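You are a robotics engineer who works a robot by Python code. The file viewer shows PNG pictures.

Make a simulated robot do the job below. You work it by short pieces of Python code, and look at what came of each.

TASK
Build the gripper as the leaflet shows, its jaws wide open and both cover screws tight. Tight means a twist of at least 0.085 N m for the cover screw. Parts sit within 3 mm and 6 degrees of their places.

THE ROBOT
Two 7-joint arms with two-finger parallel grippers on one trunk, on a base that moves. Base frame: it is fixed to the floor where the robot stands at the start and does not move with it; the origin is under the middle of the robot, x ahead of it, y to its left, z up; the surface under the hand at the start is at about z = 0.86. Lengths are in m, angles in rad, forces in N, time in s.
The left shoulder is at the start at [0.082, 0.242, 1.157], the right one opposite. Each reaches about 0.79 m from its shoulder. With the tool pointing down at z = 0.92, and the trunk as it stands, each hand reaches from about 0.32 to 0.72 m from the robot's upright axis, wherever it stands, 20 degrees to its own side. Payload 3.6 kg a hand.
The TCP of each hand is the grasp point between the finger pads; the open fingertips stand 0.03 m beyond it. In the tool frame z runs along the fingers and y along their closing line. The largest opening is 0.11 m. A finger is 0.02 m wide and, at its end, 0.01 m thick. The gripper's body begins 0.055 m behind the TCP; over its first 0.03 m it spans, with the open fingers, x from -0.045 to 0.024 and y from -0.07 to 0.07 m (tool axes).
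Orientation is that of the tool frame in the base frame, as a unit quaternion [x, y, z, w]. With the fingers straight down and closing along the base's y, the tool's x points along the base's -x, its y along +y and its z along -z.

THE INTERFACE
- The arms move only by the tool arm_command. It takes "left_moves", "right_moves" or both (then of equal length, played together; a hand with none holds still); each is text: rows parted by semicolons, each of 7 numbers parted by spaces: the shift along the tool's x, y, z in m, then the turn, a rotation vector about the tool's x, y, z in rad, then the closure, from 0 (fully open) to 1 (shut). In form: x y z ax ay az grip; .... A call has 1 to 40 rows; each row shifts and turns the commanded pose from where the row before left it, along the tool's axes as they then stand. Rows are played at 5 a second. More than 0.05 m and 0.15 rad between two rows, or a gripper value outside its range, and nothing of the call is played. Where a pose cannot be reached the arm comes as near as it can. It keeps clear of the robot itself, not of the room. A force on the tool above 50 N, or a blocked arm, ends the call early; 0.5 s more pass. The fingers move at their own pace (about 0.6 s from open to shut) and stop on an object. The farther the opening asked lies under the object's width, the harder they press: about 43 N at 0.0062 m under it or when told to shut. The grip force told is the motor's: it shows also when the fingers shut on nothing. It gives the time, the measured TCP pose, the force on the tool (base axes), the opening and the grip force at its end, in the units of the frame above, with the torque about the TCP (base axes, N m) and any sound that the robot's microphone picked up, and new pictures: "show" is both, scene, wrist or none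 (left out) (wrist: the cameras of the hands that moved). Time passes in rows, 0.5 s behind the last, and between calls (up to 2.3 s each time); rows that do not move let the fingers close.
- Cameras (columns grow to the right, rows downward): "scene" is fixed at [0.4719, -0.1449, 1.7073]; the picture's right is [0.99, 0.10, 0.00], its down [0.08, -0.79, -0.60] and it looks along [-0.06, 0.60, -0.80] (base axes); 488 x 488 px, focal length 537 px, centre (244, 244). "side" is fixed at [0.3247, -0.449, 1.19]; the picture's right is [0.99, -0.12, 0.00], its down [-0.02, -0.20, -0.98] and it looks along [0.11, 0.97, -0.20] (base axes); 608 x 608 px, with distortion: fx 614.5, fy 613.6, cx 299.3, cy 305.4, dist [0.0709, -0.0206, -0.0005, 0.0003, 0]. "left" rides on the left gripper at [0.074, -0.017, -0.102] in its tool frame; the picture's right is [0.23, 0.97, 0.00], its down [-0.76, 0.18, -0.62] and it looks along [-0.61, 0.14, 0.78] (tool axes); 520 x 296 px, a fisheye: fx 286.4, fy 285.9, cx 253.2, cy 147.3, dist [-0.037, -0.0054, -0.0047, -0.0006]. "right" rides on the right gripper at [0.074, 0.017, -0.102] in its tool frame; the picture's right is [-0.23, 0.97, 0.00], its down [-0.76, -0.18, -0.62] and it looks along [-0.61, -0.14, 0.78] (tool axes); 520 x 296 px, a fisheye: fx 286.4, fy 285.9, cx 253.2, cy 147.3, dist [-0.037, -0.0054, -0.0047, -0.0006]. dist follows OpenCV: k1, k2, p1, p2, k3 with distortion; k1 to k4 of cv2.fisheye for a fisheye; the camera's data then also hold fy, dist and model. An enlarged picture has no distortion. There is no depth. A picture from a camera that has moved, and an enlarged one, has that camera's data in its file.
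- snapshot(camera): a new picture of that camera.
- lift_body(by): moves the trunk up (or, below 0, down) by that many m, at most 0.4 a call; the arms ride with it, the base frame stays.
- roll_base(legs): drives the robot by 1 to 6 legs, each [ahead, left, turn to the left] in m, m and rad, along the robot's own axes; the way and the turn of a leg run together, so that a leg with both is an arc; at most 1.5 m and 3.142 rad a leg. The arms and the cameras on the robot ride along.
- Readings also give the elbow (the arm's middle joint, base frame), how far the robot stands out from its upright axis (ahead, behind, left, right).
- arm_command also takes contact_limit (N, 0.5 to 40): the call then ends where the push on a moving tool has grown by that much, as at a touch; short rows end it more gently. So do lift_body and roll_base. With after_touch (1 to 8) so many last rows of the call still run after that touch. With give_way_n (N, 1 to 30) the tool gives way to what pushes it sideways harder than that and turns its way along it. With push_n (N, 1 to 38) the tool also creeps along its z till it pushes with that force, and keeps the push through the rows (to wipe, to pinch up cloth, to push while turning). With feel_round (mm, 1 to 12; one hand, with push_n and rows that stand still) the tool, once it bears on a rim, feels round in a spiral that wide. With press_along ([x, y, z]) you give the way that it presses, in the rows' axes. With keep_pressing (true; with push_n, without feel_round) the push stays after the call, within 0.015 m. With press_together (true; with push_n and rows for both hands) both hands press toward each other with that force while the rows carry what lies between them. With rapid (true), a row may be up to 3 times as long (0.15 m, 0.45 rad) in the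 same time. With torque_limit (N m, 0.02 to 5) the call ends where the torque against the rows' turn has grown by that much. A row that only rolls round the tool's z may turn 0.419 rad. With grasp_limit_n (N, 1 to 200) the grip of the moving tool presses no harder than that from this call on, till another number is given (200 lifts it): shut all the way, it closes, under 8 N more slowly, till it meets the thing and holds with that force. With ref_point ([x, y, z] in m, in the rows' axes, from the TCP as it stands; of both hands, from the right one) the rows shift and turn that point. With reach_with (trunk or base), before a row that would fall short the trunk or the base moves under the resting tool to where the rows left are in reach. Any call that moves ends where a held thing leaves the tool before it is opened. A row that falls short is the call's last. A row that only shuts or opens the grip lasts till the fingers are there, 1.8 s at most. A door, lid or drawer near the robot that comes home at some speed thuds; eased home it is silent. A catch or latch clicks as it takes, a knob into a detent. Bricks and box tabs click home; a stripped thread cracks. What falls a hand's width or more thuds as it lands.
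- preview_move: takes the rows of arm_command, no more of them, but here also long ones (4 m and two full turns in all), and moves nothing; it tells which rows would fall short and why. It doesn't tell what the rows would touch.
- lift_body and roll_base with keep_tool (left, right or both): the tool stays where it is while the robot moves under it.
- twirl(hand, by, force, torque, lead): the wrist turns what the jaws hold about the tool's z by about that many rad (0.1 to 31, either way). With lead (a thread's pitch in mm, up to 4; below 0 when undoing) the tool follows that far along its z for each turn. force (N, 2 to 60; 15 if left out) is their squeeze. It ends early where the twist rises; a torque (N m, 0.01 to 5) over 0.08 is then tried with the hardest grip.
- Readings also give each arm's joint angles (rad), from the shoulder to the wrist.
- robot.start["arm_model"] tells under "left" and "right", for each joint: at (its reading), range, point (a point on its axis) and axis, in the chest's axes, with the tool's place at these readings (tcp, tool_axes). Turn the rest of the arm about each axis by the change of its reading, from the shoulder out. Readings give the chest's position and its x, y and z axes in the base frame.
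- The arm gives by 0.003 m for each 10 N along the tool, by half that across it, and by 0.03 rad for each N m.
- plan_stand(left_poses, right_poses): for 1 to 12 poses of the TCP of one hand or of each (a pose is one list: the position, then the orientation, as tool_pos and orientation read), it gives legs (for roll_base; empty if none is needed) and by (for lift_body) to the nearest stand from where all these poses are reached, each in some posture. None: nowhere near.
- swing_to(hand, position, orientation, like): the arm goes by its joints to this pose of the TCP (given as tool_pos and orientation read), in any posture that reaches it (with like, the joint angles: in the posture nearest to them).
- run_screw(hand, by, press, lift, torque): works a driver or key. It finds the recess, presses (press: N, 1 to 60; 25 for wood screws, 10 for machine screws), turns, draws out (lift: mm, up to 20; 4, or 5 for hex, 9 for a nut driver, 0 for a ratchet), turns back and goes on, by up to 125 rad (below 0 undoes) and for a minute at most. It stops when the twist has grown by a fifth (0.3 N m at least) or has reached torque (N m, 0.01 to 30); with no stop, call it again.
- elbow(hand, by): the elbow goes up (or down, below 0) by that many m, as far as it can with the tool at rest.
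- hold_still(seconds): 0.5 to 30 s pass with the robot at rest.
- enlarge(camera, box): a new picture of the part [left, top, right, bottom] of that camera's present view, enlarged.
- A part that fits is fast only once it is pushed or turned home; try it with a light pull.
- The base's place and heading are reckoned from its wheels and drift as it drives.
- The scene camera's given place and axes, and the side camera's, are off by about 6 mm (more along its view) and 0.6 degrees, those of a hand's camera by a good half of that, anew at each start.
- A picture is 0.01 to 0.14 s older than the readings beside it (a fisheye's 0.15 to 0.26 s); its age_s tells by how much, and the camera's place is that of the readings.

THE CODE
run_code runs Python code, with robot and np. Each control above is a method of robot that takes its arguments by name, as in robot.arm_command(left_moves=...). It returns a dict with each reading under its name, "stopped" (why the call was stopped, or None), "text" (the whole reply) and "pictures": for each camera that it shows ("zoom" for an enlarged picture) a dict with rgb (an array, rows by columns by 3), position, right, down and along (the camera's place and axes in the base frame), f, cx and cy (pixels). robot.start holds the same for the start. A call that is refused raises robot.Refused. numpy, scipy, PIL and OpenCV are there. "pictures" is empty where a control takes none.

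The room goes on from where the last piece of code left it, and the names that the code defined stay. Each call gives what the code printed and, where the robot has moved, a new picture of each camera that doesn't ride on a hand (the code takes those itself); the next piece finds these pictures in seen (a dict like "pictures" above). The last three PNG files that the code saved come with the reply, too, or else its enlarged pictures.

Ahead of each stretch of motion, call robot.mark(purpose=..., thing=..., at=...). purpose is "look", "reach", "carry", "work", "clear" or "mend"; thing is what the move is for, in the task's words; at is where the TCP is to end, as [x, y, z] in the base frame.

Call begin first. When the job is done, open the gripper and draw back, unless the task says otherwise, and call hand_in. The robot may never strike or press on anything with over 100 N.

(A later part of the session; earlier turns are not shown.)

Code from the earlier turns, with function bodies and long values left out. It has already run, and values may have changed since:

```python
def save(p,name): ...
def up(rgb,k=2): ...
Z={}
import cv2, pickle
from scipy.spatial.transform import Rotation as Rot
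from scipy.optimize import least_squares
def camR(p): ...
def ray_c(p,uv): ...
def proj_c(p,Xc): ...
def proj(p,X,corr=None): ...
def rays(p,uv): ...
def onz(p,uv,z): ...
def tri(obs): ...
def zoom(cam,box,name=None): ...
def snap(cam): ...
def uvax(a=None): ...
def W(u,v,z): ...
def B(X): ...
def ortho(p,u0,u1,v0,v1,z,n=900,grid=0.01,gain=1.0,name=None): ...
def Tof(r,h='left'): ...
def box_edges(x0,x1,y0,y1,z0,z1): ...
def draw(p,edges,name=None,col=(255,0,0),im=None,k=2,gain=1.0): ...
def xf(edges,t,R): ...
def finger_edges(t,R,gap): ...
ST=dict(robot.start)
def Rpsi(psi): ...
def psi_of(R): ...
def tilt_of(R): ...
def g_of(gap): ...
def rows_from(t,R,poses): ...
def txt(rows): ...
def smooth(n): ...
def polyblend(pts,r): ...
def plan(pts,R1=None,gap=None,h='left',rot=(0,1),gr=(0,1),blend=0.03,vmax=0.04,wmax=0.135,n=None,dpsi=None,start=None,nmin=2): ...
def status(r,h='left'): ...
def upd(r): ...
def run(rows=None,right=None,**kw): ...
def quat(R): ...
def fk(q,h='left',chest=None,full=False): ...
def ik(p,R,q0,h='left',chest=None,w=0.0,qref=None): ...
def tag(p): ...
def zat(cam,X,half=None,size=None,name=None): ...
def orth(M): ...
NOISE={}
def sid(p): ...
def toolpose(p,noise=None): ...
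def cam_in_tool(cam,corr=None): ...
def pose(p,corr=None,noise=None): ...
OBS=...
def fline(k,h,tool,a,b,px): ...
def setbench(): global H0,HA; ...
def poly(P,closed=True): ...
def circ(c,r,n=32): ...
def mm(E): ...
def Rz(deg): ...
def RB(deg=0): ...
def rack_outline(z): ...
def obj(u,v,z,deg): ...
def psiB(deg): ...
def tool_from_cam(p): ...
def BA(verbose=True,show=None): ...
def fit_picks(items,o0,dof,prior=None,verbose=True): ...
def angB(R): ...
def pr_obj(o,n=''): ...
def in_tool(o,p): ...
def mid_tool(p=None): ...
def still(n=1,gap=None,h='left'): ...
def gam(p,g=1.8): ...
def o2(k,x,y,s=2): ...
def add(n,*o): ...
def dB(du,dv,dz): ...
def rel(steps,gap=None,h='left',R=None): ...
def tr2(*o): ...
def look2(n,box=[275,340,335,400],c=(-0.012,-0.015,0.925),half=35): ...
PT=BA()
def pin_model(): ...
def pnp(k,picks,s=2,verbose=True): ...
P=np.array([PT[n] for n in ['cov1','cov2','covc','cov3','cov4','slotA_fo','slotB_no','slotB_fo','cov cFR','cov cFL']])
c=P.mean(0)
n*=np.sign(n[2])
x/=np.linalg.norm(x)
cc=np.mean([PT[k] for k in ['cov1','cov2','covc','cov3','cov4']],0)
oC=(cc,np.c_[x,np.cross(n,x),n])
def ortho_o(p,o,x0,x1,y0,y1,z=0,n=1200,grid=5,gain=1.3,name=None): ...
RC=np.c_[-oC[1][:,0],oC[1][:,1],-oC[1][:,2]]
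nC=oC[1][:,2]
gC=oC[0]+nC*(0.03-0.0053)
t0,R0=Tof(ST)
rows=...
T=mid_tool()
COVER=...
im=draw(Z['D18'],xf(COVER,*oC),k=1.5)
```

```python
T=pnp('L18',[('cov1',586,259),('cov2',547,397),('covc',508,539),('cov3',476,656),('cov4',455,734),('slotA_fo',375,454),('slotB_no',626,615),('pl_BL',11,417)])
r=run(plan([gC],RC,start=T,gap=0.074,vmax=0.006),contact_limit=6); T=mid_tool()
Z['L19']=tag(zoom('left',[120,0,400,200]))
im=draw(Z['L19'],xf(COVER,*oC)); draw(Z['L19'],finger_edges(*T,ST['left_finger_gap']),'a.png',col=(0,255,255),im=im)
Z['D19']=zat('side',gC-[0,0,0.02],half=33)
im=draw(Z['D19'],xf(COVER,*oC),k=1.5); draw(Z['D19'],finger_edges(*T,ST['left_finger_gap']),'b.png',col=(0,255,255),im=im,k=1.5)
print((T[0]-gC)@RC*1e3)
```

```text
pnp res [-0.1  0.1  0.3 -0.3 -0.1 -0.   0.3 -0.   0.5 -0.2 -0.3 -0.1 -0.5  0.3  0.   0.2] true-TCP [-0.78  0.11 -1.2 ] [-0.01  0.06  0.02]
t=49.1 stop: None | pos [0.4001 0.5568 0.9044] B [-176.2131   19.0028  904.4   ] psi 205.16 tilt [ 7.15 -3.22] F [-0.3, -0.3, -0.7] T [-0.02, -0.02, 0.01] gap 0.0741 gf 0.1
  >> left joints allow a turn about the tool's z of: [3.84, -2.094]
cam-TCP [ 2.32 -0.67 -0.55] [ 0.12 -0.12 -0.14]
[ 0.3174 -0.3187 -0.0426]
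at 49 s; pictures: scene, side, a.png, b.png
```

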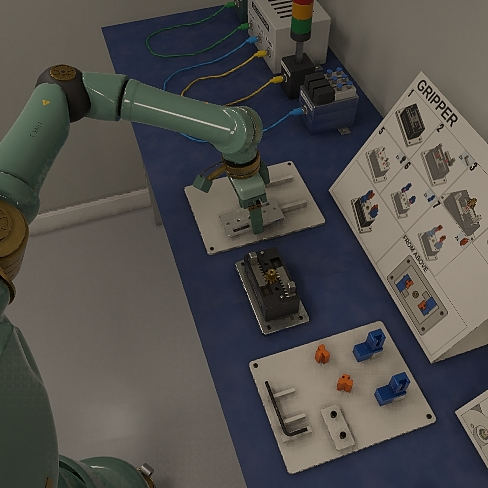

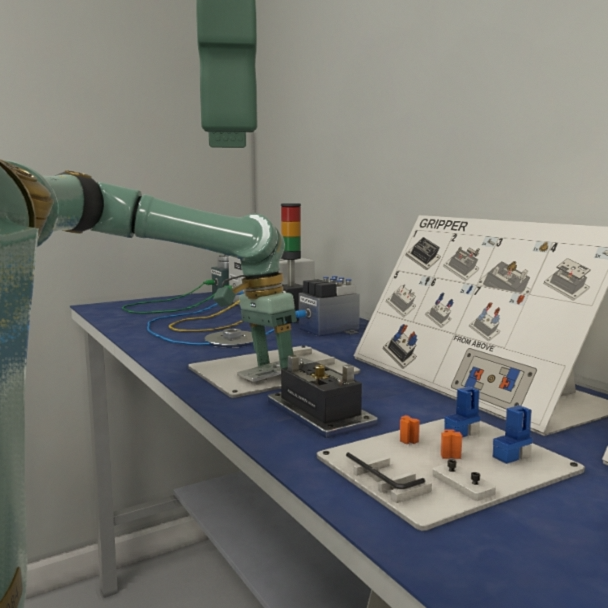

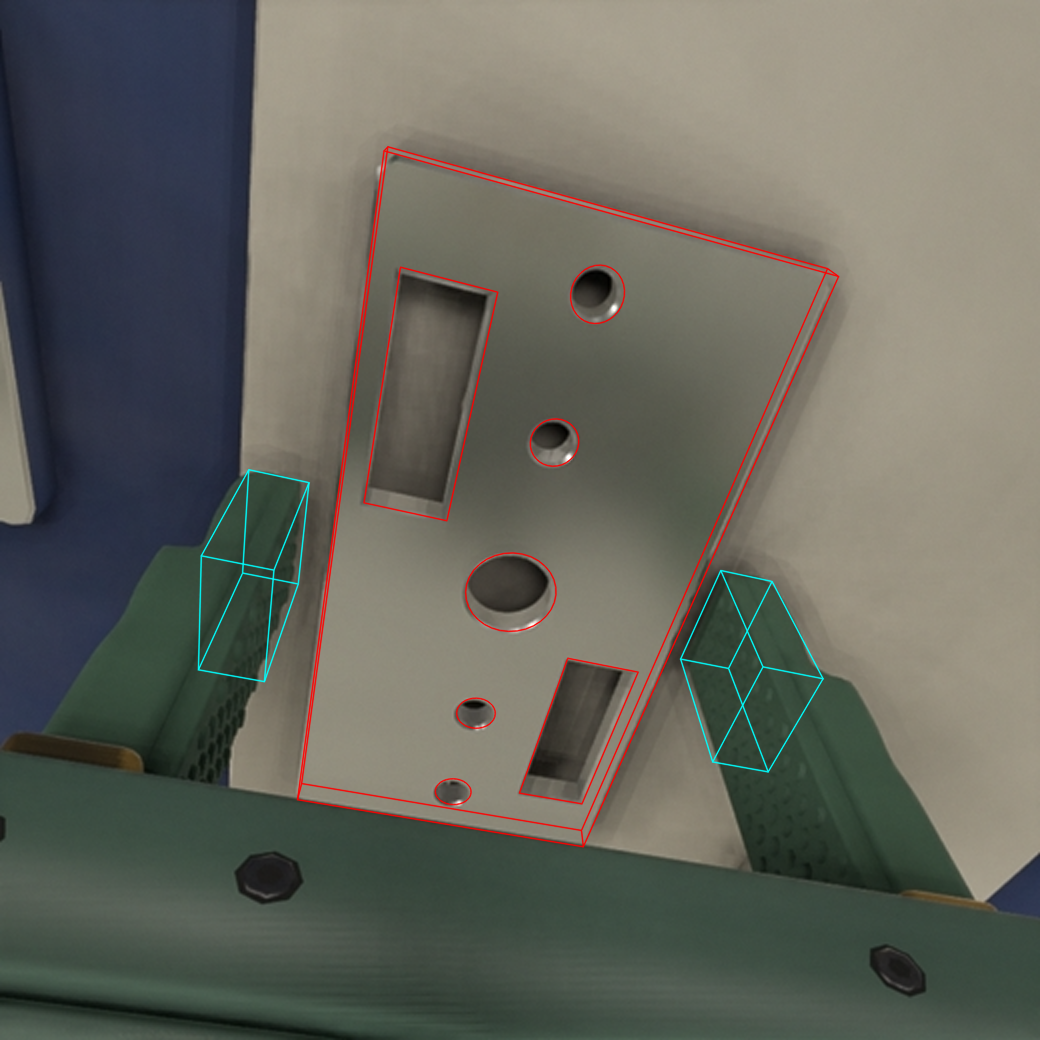

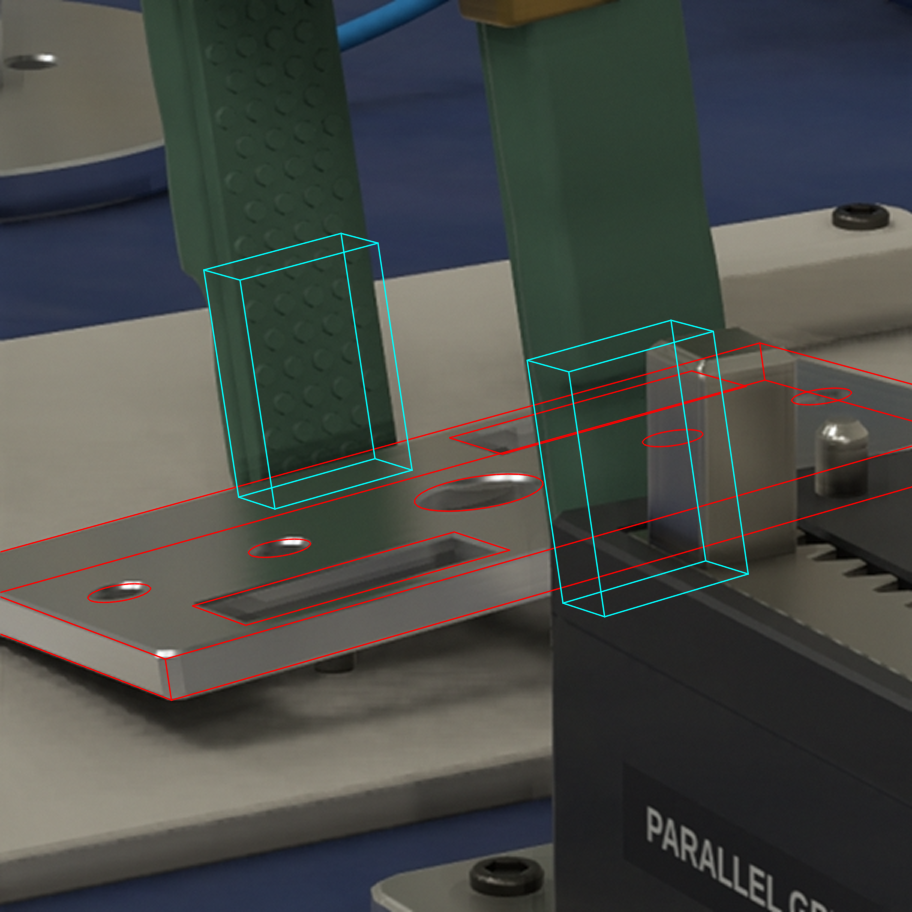

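```python
r=run(np.vstack([still(1,0.067),still(1,0.053)])); T=mid_tool()
Z['D20']=zat('side',gC-[0,0,0.02],half=33)
im=draw(Z['D20'],xf(COVER,*oC),k=1.5,name='b.png')
```

```text
t=49.8 stop: None | pos [0.4026 0.5562 0.9044] B [-174.6356   21.0329  904.4   ] psi 205.16 tilt [ 7.15 -3.22] F [-0.8, 0.3, 0.7] T [0.05, -0.02, 0.0] gap 0.0633 gf 42.6
  >> left joints allow a turn about the tool's z of: [3.84, -2.094]
cam-TCP [ 0.19  0.75 -0.  ] [ 0.12 -0.08 -0.2 ]
at 50 s; pictures: scene, side, b.png
```

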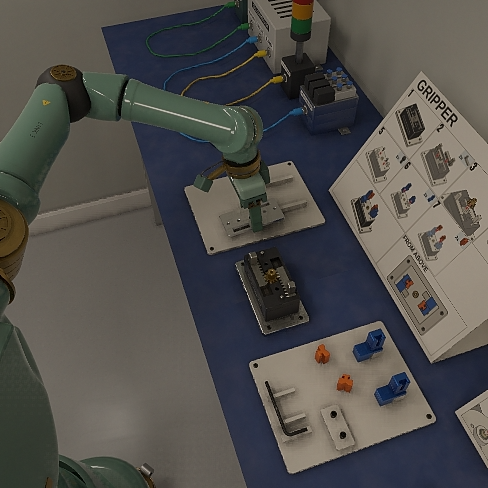

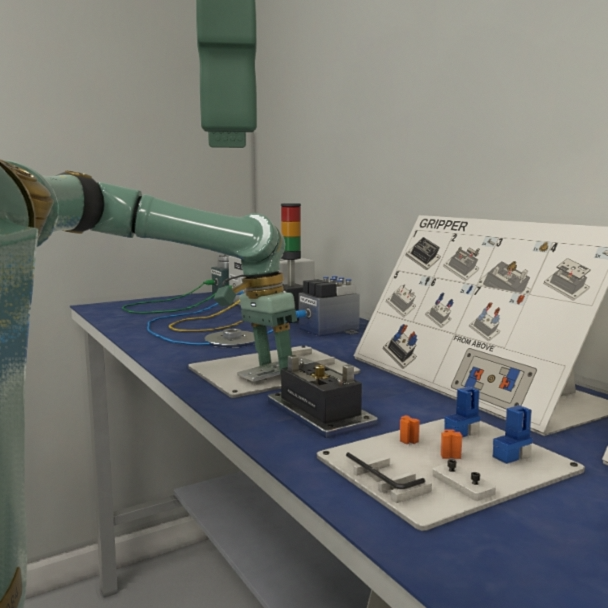

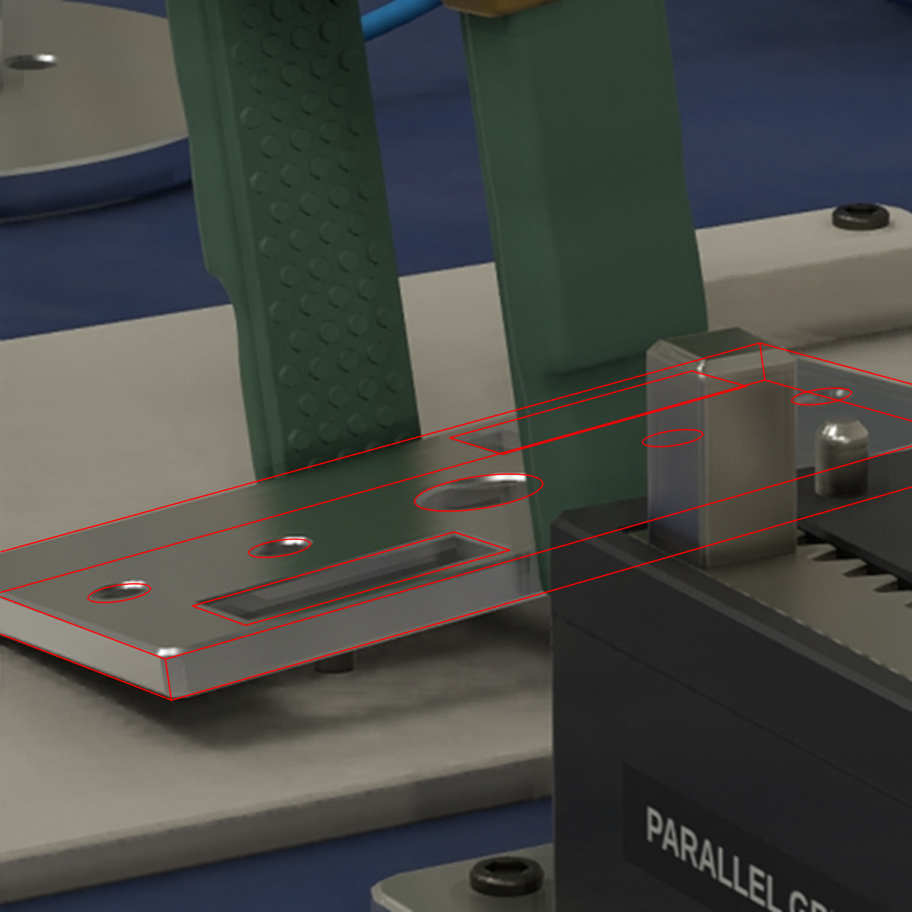

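```python
T=(gC.copy(),Rz(0.15)@RC)
tgt=W(0,0,0.9725)
robot.mark(purpose='carry',thing='cover',at=list(W(0,0,0.9455)))
t0,R0=T
rows=plan([t0+[0,0,0.084],tgt+[0,0,0.016],tgt],Rpsi(psiB(180)),start=T,rot=(0.15,0.88),blend=[0.04,0.012],vmax=0.035)
print(len(rows),robot.preview_move(left_moves=txt(rows))['text'])
r=run(rows); T=mid_tool(); pr_obj(T,'tool'); print(ST['left_joint angles'])
Z['L21']=tag(zoom('left',[140,0,400,200])); save(up(gam(Z['L21'],1.5)),'a.png')
look2('21',box=[272,330,372,430],c=(0,0,0.93),half=45)
```

```text
21 every row is in reach
t=54.5 stop: None | pos [0.4544 0.3873 0.9731] B [  0.5956  -1.4274 973.1   ] psi 114.34 tilt [0. 0.] F [0.2, 0.0, -1.0] T [0.01, 0.0, 0.04] gap 0.0633 gf 43.5
  >> left joints allow a turn about the tool's z of: [3.665, -2.967]
cam-TCP [ 1.89  0.92 -0.24] [-0.18 -0.08  0.14]
tool B [  0.56  -0.17 972.95] ang 180.06 tilt [0.12 0.  ]
[1.471, 1.251, -1.223, 1.883, 2.217, -2.07, 0.171]
at 54 s; pictures: scene, side, a.png, b.png, c.png
```

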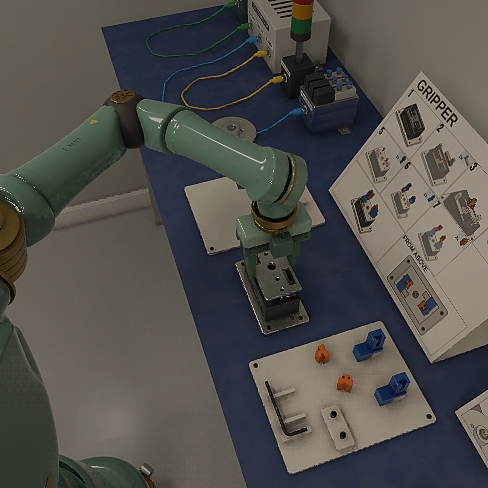

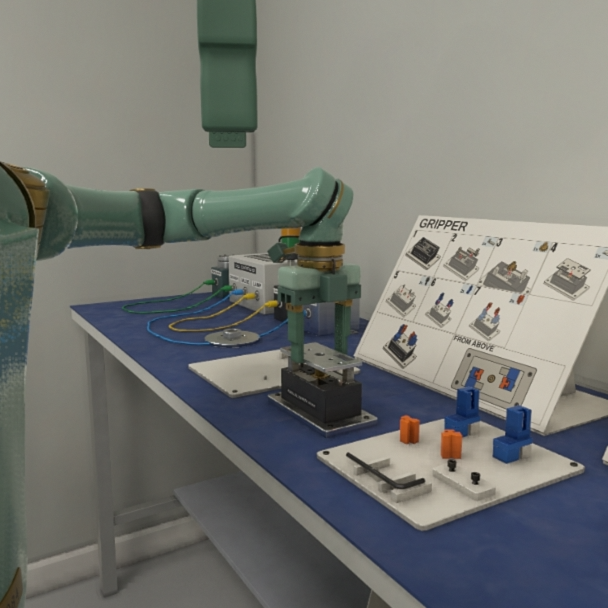

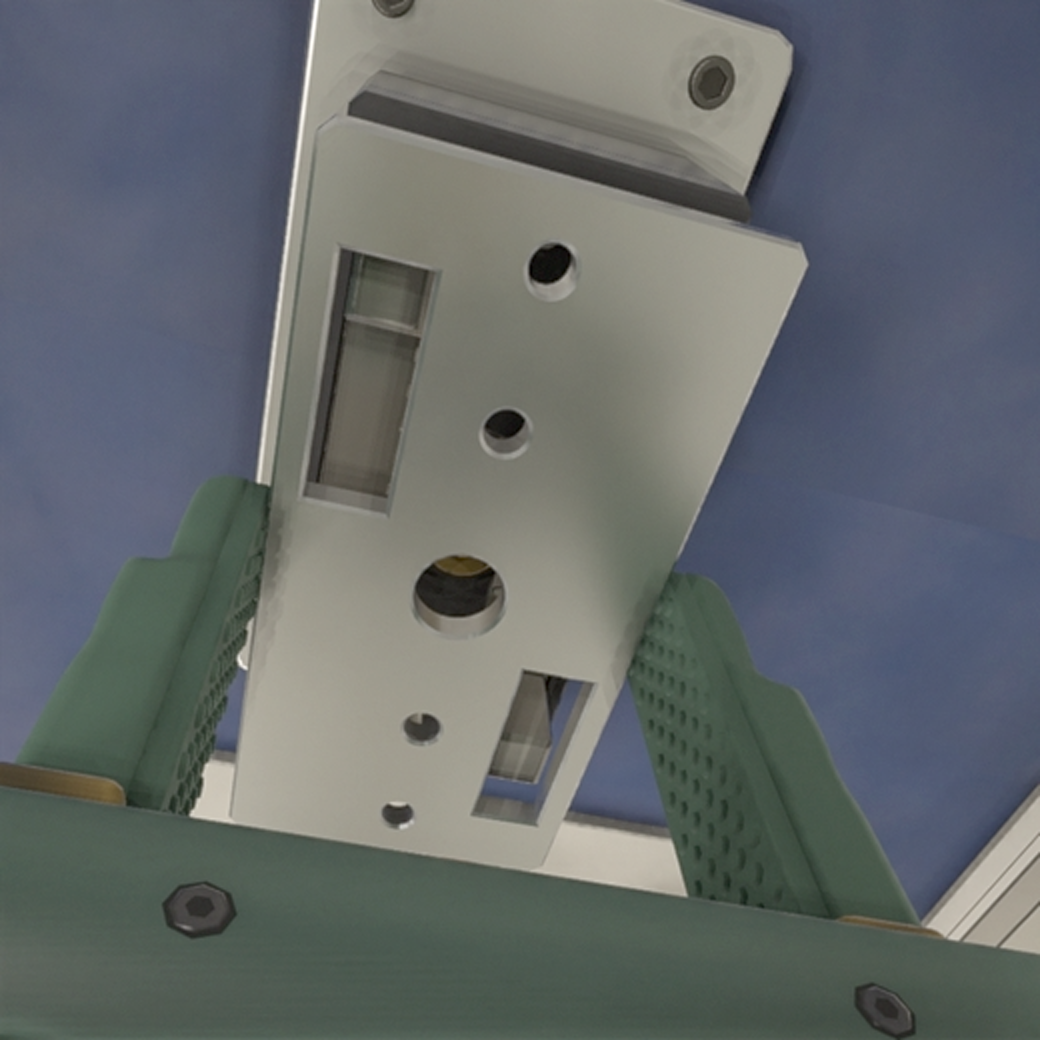

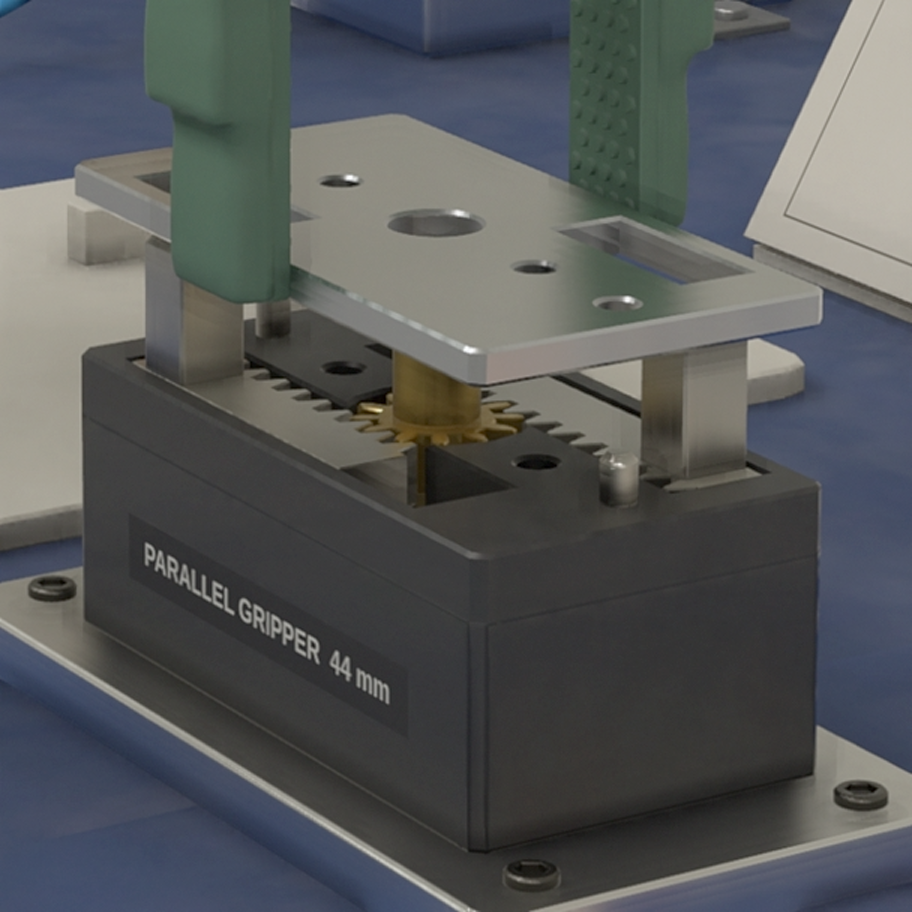

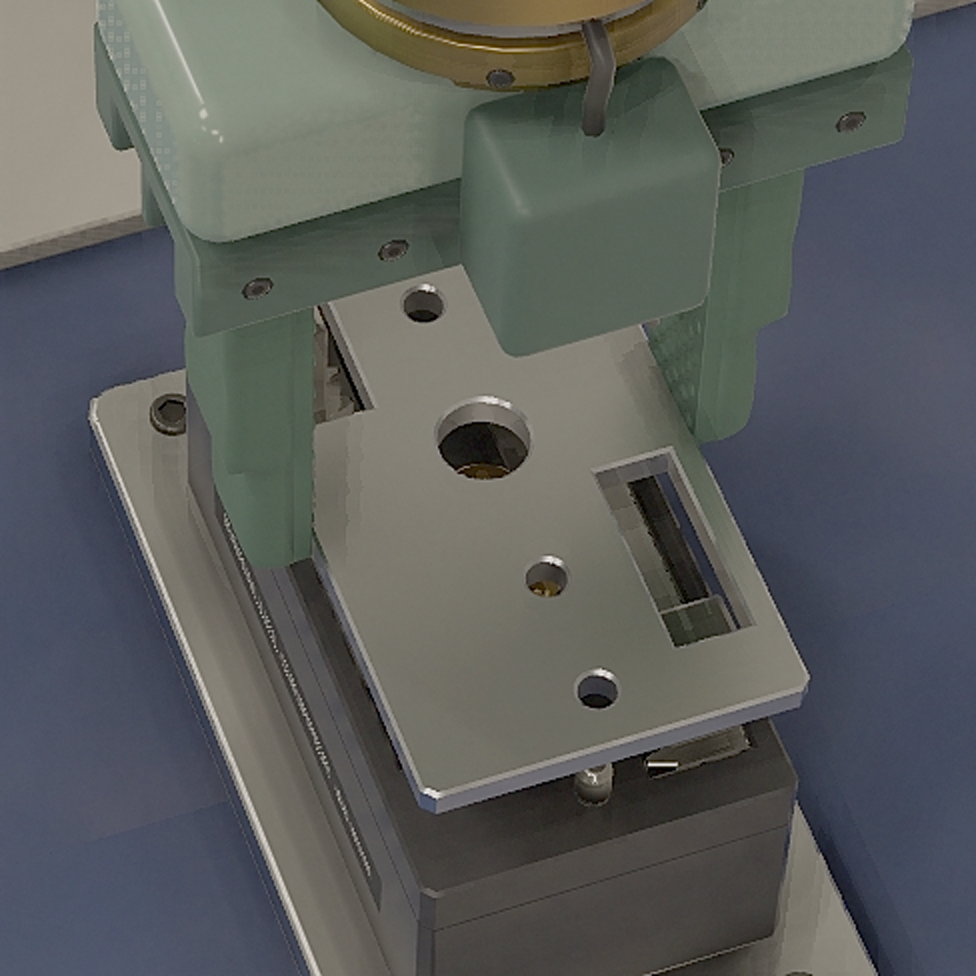

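```python
def pk(k,m,x,y,s=2): return (Z[k],m,o2(k,x,y,s)[1:])
items=[pk('D21',(-28,0,0),340,181,1.5),pk('D21',(0,0,0),437,223,1.5),pk('D21',(28,0,0),535,267,1.5),pk('D21',(50,0,0),617,303,1.5),
 pk('D21',(11.1,13.8,0),556,231,1.5),pk('D21',(11.1,27.7,0),619,216,1.5),pk('D21',(47.1,27.7,0),755,271,1.5),pk('D21',(47.1,13.8,0),684,284,1.5),pk('D21',(-11.1,-13.8,0),320,217,1.5),
 pk('S21',(-28,0,0),423,303),pk('S21',(0,0,0),483,437),pk('S21',(28,0,0),546,577),pk('S21',(50,0,0),597,689),pk('S21',(11.1,13.8,0),591,470),pk('S21',(11.1,27.7,0),672,447),pk('S21',(47.1,27.7,0),757,626),pk('S21',(47.1,13.8,0),674,648),pk('S21',(-11.1,-13.8,0),377,409)]
oc=fit_picks(items,obj(0,0,947,0),'xyzabc'); pr_obj(oc,'cover')
print('check housing',proj(Z['D21'],[PT['holeL'],PT['holeR'],PT['dowelR']])*1.5+.25,proj(Z['S21'],[PT['pl_FL']])*2+.5)
for k,m,x,y in [('L21',(-50,0,0),552,271),('L21',(-28,0,0),506,433),('L21',(0,0,0),459,596),('L21',(28,0,0),421,729),('L21',(50,0,0),397,815)]: pass
oc2=fit_picks([pk('L21',(-50,0,0),552,271),pk('L21',(-28,0,0),506,433),pk('L21',(0,0,0),459,596),pk('L21',(28,0,0),421,729),pk('L21',(50,0,0),397,815),
 pk('L21',(-47.1,-27.7,0),338,244),pk('L21',(-47.1,-13.8,0),443,270),pk('L21',(-11.1,-27.7,0),302,497),pk('L21',(-11.1,-13.8,0),389,517),pk('L21',(11.1,13.8,0),522,669),pk('L21',(11.1,27.7,0),598,682),pk('L21',(47.1,13.8,0),471,815),pk('L21',(47.1,27.7,0),538,828)],oc,'xyzabc'); pr_obj(oc2,'cover by wrist')
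```

```text
res [-0.5  0.5 -1.7 -0.  -0.1 -0.3  0.4 -0.4 -5.8 -2.1  1.  -0.1  0.9  0.5 -1.5  0.4  1.4  0.7  0.1  0.4  0.5  0.5  0.4 -0.1  0.4  0.2 -0.4 -0.2 -0.  -0.2  0.3
  0.2  0.1  1.2  0.8 -1.2]
cover B [  0.76  -1.04 946.97] ang 0.06 tilt [0.19 0.76]
check housing [[343.3185 367.918 ]
 [536.3389 461.6562]
 [618.3132 450.1882]] [[171.6664 410.1004]]
res [-0.6  0.6 -0.2 -0.2  0.2  0.4  0.6 -0.4  0.5 -0.2  0.4 -0.7  0.3 -0.3 -0.8  0.5  0.4  0.2 -0.3 -0.7 -0.   0.4 -0.5  0.5  0.  -0.1]
cover by wrist B [  1.11  -0.21 947.  ] ang 0.02 tilt [-0.58 -0.51]
at 54 s; pictures: none, as the robot has not moved
```

```python
itL=[pk('L21',(-50,0,0),552,271),pk('L21',(-28,0,0),506,433),pk('L21',(0,0,0),459,596),pk('L21',(28,0,0),421,729),pk('L21',(50,0,0),397,815),
 pk('L21',(-47.1,-27.7,0),338,244),pk('L21',(-47.1,-13.8,0),443,270),pk('L21',(-11.1,-27.7,0),302,497),pk('L21',(-11.1,-13.8,0),389,517),pk('L21',(11.1,13.8,0),522,669),pk('L21',(11.1,27.7,0),598,682),pk('L21',(47.1,13.8,0),471,815),pk('L21',(47.1,27.7,0),538,828)]
def joint(items,o0,k,marks,dof='xyzabc',s=2):
    p=Z[k]; key=sid(p); t,R=p['tool']; t2,R2=tool_from_cam(p); alt=np.r_[t2-t,Rot.from_matrix(R2@R.T).as_rotvec()]
    idx=['xyzabc'.index(d) for d in dof]
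    def mk(x):
        d=np.zeros(6); d[idx]=x[6:]; return o0[0]+d[:3],Rot.from_rotvec(d[3:]).as_matrix()@o0[1]
    def f(x):
        NOISE[key]=x[:6]; t,R=mk(x); res=[]
        for pp,m,px in items:
            m=np.array(m,float)/1000
            if m.ndim==1: res.append(proj(pp,t+R@m)[0]-px)
            else:
                q=proj(pp,t+m@R.T); d=q[1]-q[0]; n=np.array([-d[1],d[0]])/np.linalg.norm(d); res.append((np.atleast_2d(px)-q[0])@n)
        for n,a,b in marks: res.append(proj(p,PT[n] if isinstance(n,str) else n)[0]-((np.array([a,b])+.5)/s-.5))
        res+=[(x[:6]-alt/2)[:3]/0.002,(x[:6]-alt/2)[3:]/0.0015]
        return np.concatenate(res)
    so=least_squares(f,np.r_[alt/2,np.zeros(len(idx))],x_scale=1e-3,loss='soft_l1',f_scale=1); f(so.x)
    print('res',so.fun.round(1)); return mk(so.x),toolpose(p)
oc,T=joint(items[:4]+items[5:]+itL,oc,'L21',[('pl_BL',712,82)]); pr_obj(oc,'cover'); pr_obj(T,'tool')
draw(Z['D21'],xf(COVER,*oc),'b.png',k=2,gain=1.4);
```

```text
res [-0.5  0.3 -1.8 -0.1 -0.4 -0.4  0.1 -0.4  0.9 -0.7  0.7 -0.1 -1.7  0.1  1.3  0.9  0.1  0.5  0.4  0.5  0.2 -0.   0.1  0.3 -0.5 -0.2 -0.1 -0.3  0.1  0.2 -0.1
  1.3  0.7 -1.1  0.2  0.2  0.1  0.1  0.2  0.8  0.6 -0.2  0.4 -0.4 -0.4 -0.9  0.3 -0.5 -1.6  1.4  0.1  0.9 -0.1 -0.7  0.3  0.1 -0.5 -0.1  0.  -1.  -0.2  0.6
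 -0.2 -0.2 -0.5 -0.1  0.1  0.1]
cover B [  0.8   -1.1  947.01] ang 360.00 tilt [0.2  0.46]
tool B [  0.71  -0.94 971.92] ang 180.06 tilt [ 0.1  -0.01]
at 54 s; pictures: b.png
```

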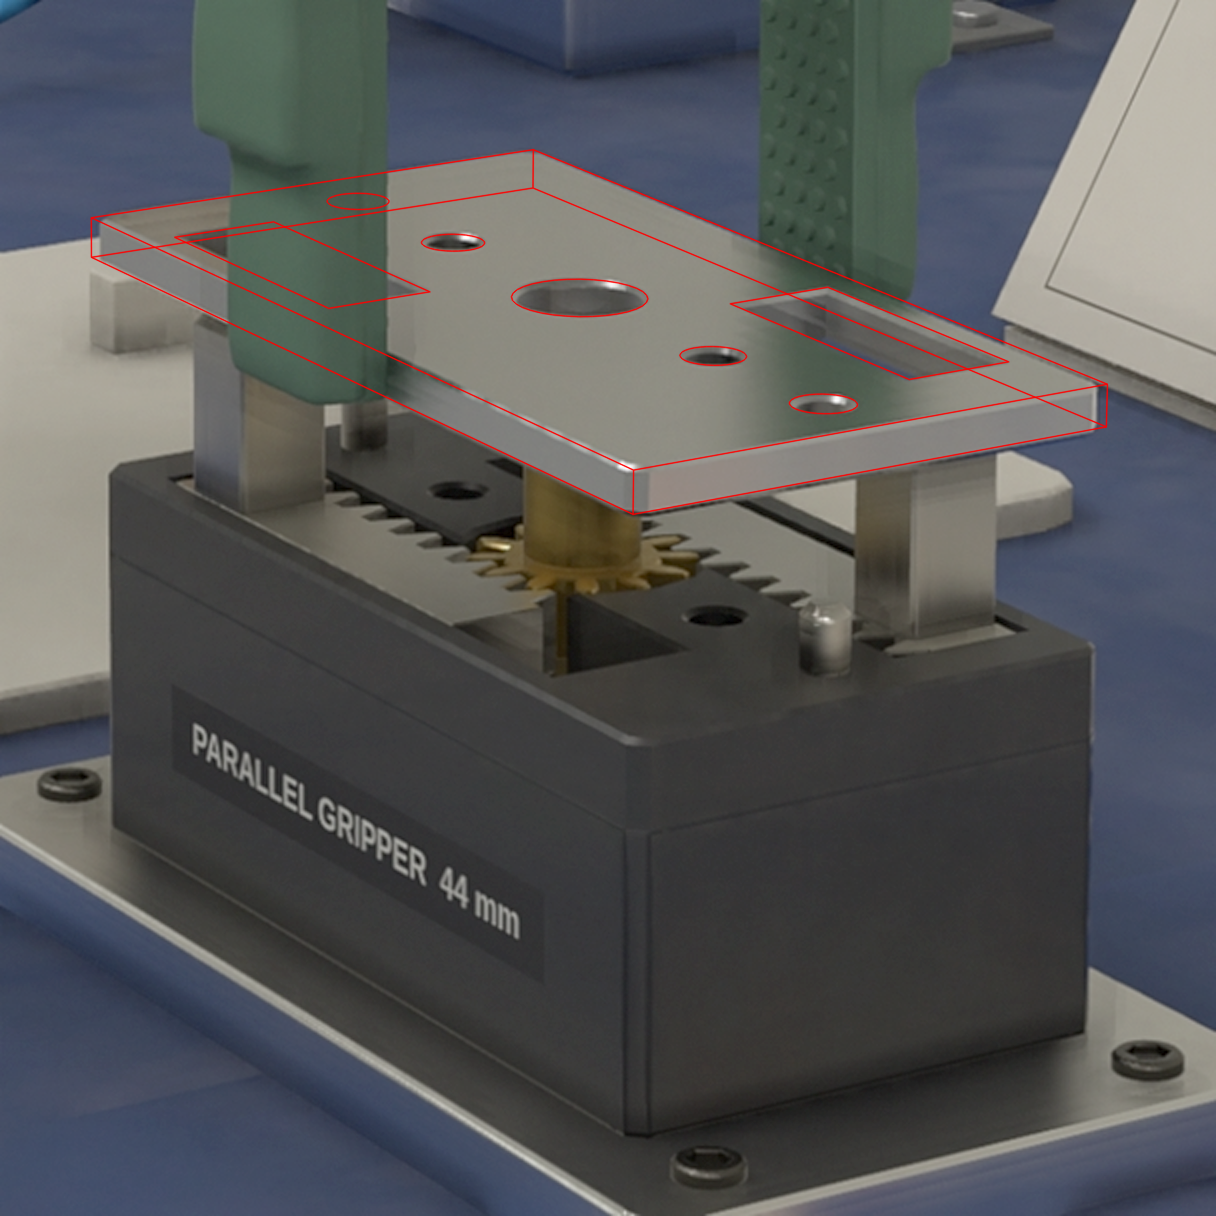

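```python
r=run(rel([(-0.7,0.8,-1.5),(0,0,-2),(0,0,-2)]+[(0,0,-3)]*7+[(0,0,-1.5)]),contact_limit=9)
look2('22',box=[272,330,372,430],c=(0,0,0.93),half=45)
```

```text
t=56.9 stop: None | pos [0.4562 0.3894 0.9477] B [ -0.5752   1.0784 947.7   ] psi 114.49 tilt [ 0.23 -0.28] F [-0.5, -1.2, 2.3] T [-0.16, -0.23, -0.04] gap 0.0633 gf 42.8
  >> left joints allow a turn about the tool's z of: [3.491, -2.967]
at 57 s; pictures: scene, side, b.png, c.png
```

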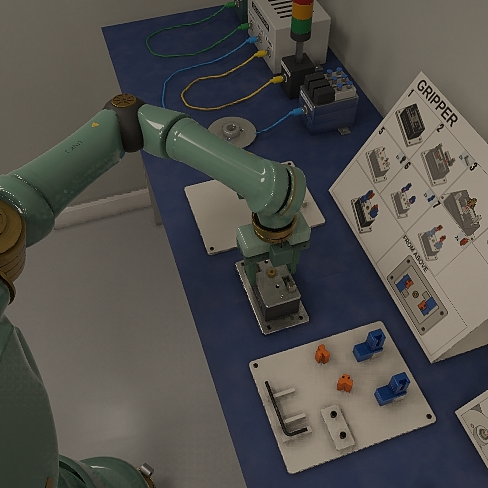

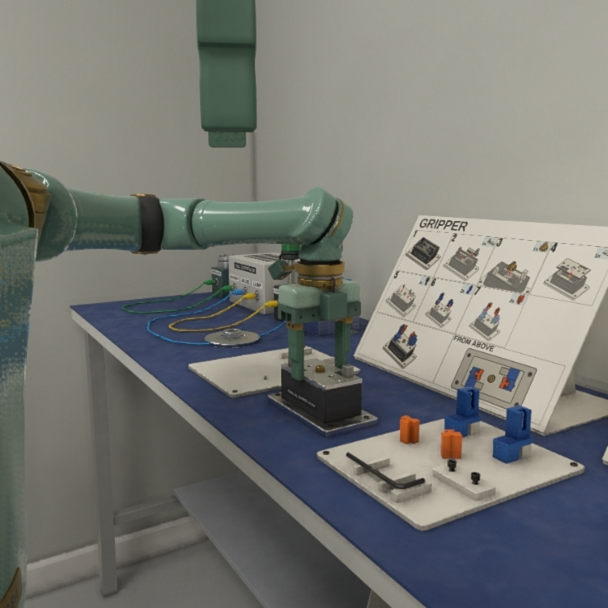

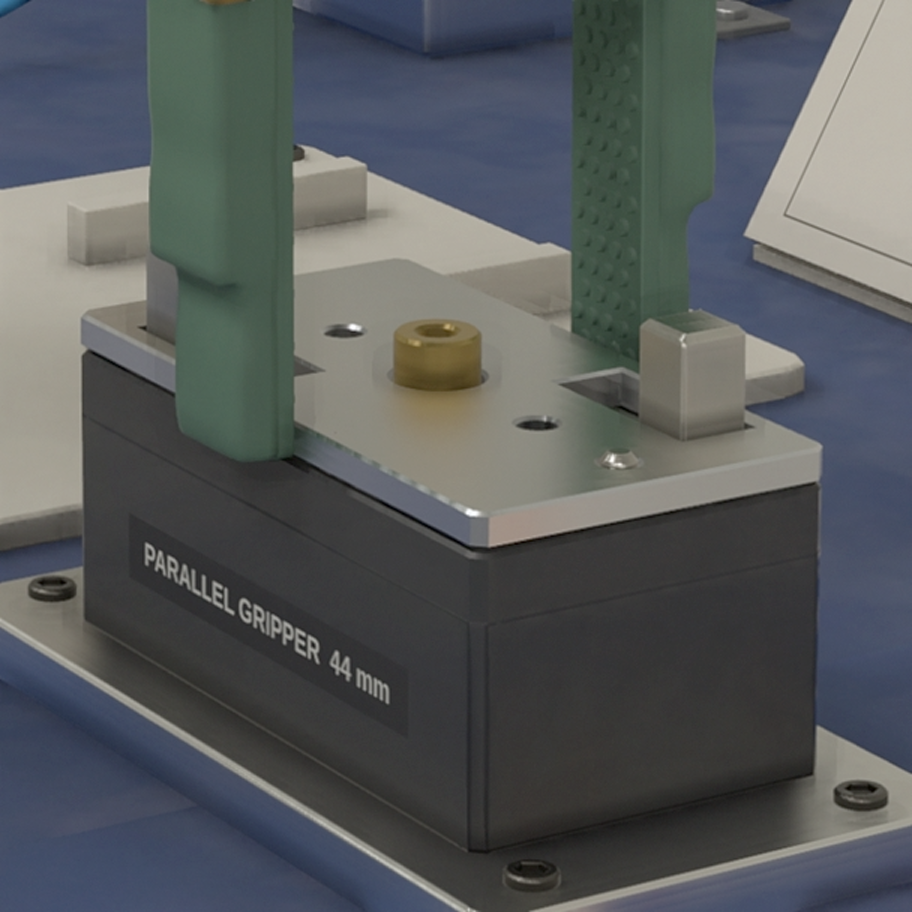

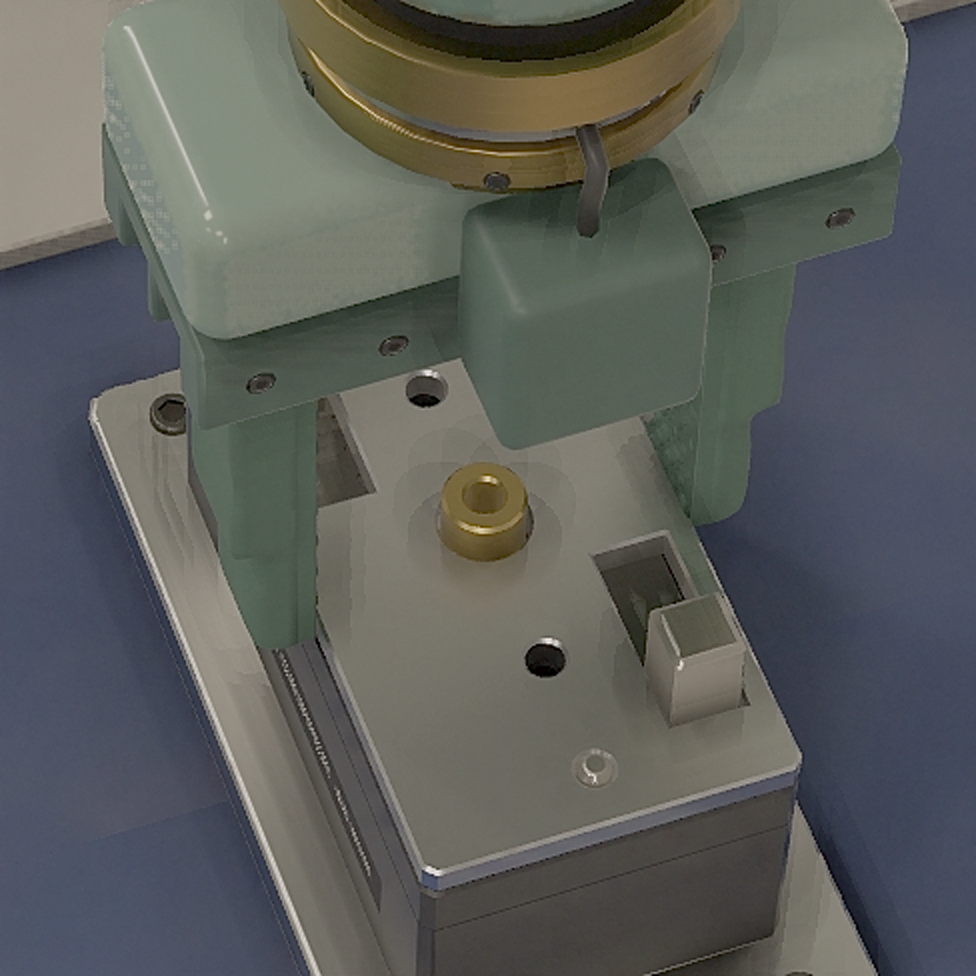

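```python
print('holeR top',tr2(o2('D22',537,423,1.5),o2('S22',545,658)),'holeL top',tr2(o2('D22',344,330,1.5),o2('S22',426,389)))
r=run(still(4),push_n=12)
look2('23',box=[272,330,372,430],c=(0,0,0.93),half=45)
```

```text
holeR top (array([ 27.66,   0.21, 921.46]), array([0.06, 0.06])) holeL top (array([-28.07,   0.29, 921.81]), array([0.02, 0.02]))
t=58.0 stop: None | pos [0.456  0.3894 0.9475] B [ -0.6577   0.8962 947.5   ] psi 114.34 tilt [ 0.45 -0.15] F [0.6, -1.6, 12.3] T [0.04, -0.04, 0.0] gap 0.0633 gf 43.1
  >> left joints allow a turn about the tool's z of: [3.491, -2.967]
at 58 s; pictures: scene, side, b.png, c.png
```

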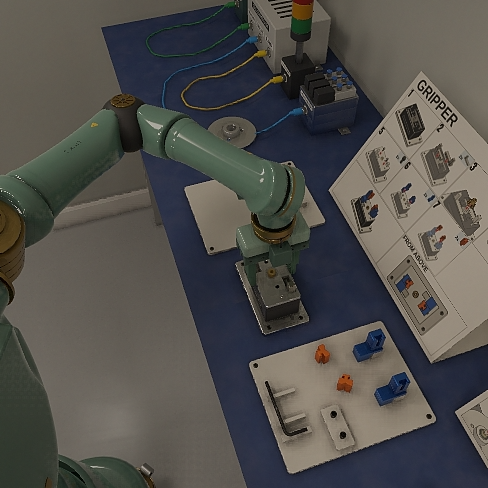

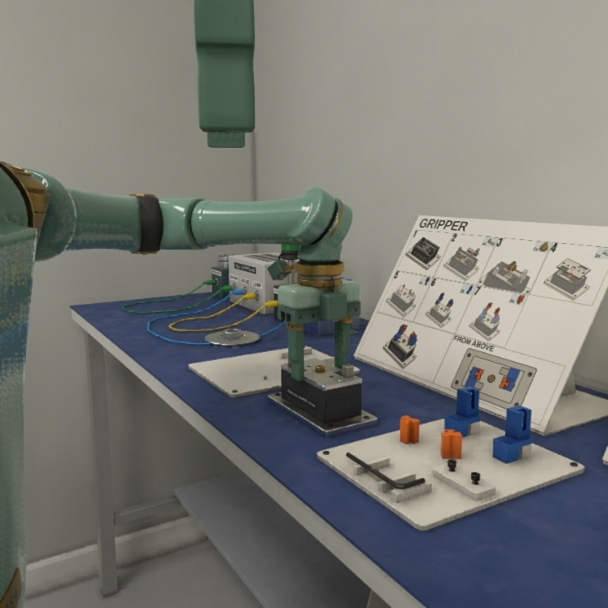

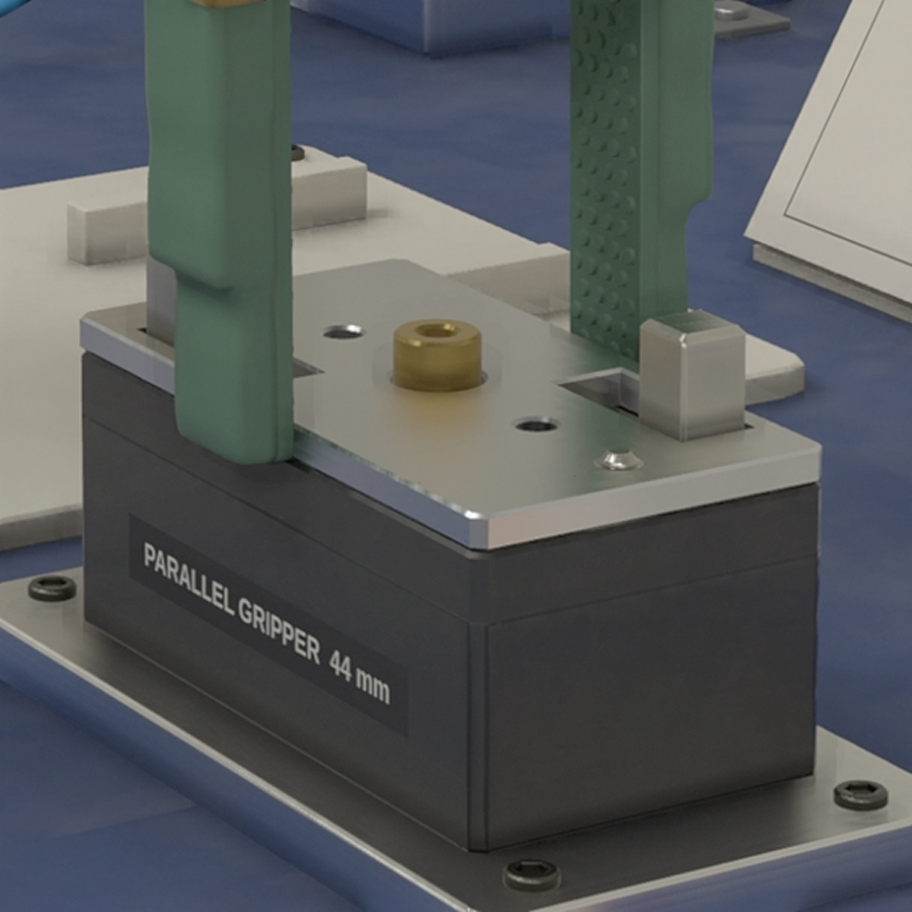

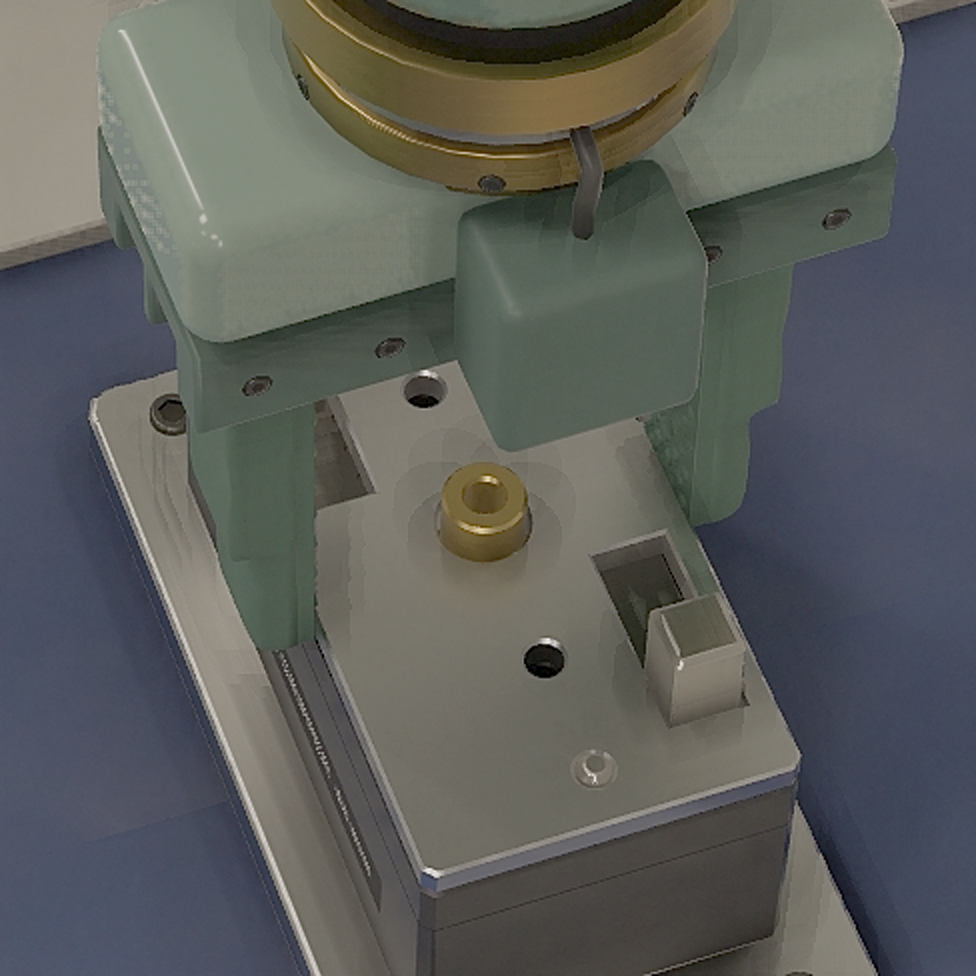

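```python
Z['D_scr']=zoom('side',[438,445,490,497]); save(up(gam(Z['D_scr'],1.6),1.7),'a.png')
Z['S_scr']=zat('scene',(PT['scr1']+PT['scr2'])/2,half=22); save(up(gam(Z['S_scr'],1.8),2),'b.png')
Z['D_key']=zoom('side',[340,430,440,510]); save(up(gam(Z['D_key'],1.4),1.5),'c.png')
print(B(PT['scr1'])*1e3,B(PT['scr2'])*1e3, Z['D_scr']['f'], np.linalg.norm(PT['scr1']-pose(Z['D_scr'])[1]))
```

```text
[252.0339   9.873  884.1864] [286.3111   9.5617 884.5846] 7241.2 0.7262545563087472
at 58 s; pictures: a.png, b.png, c.png
```

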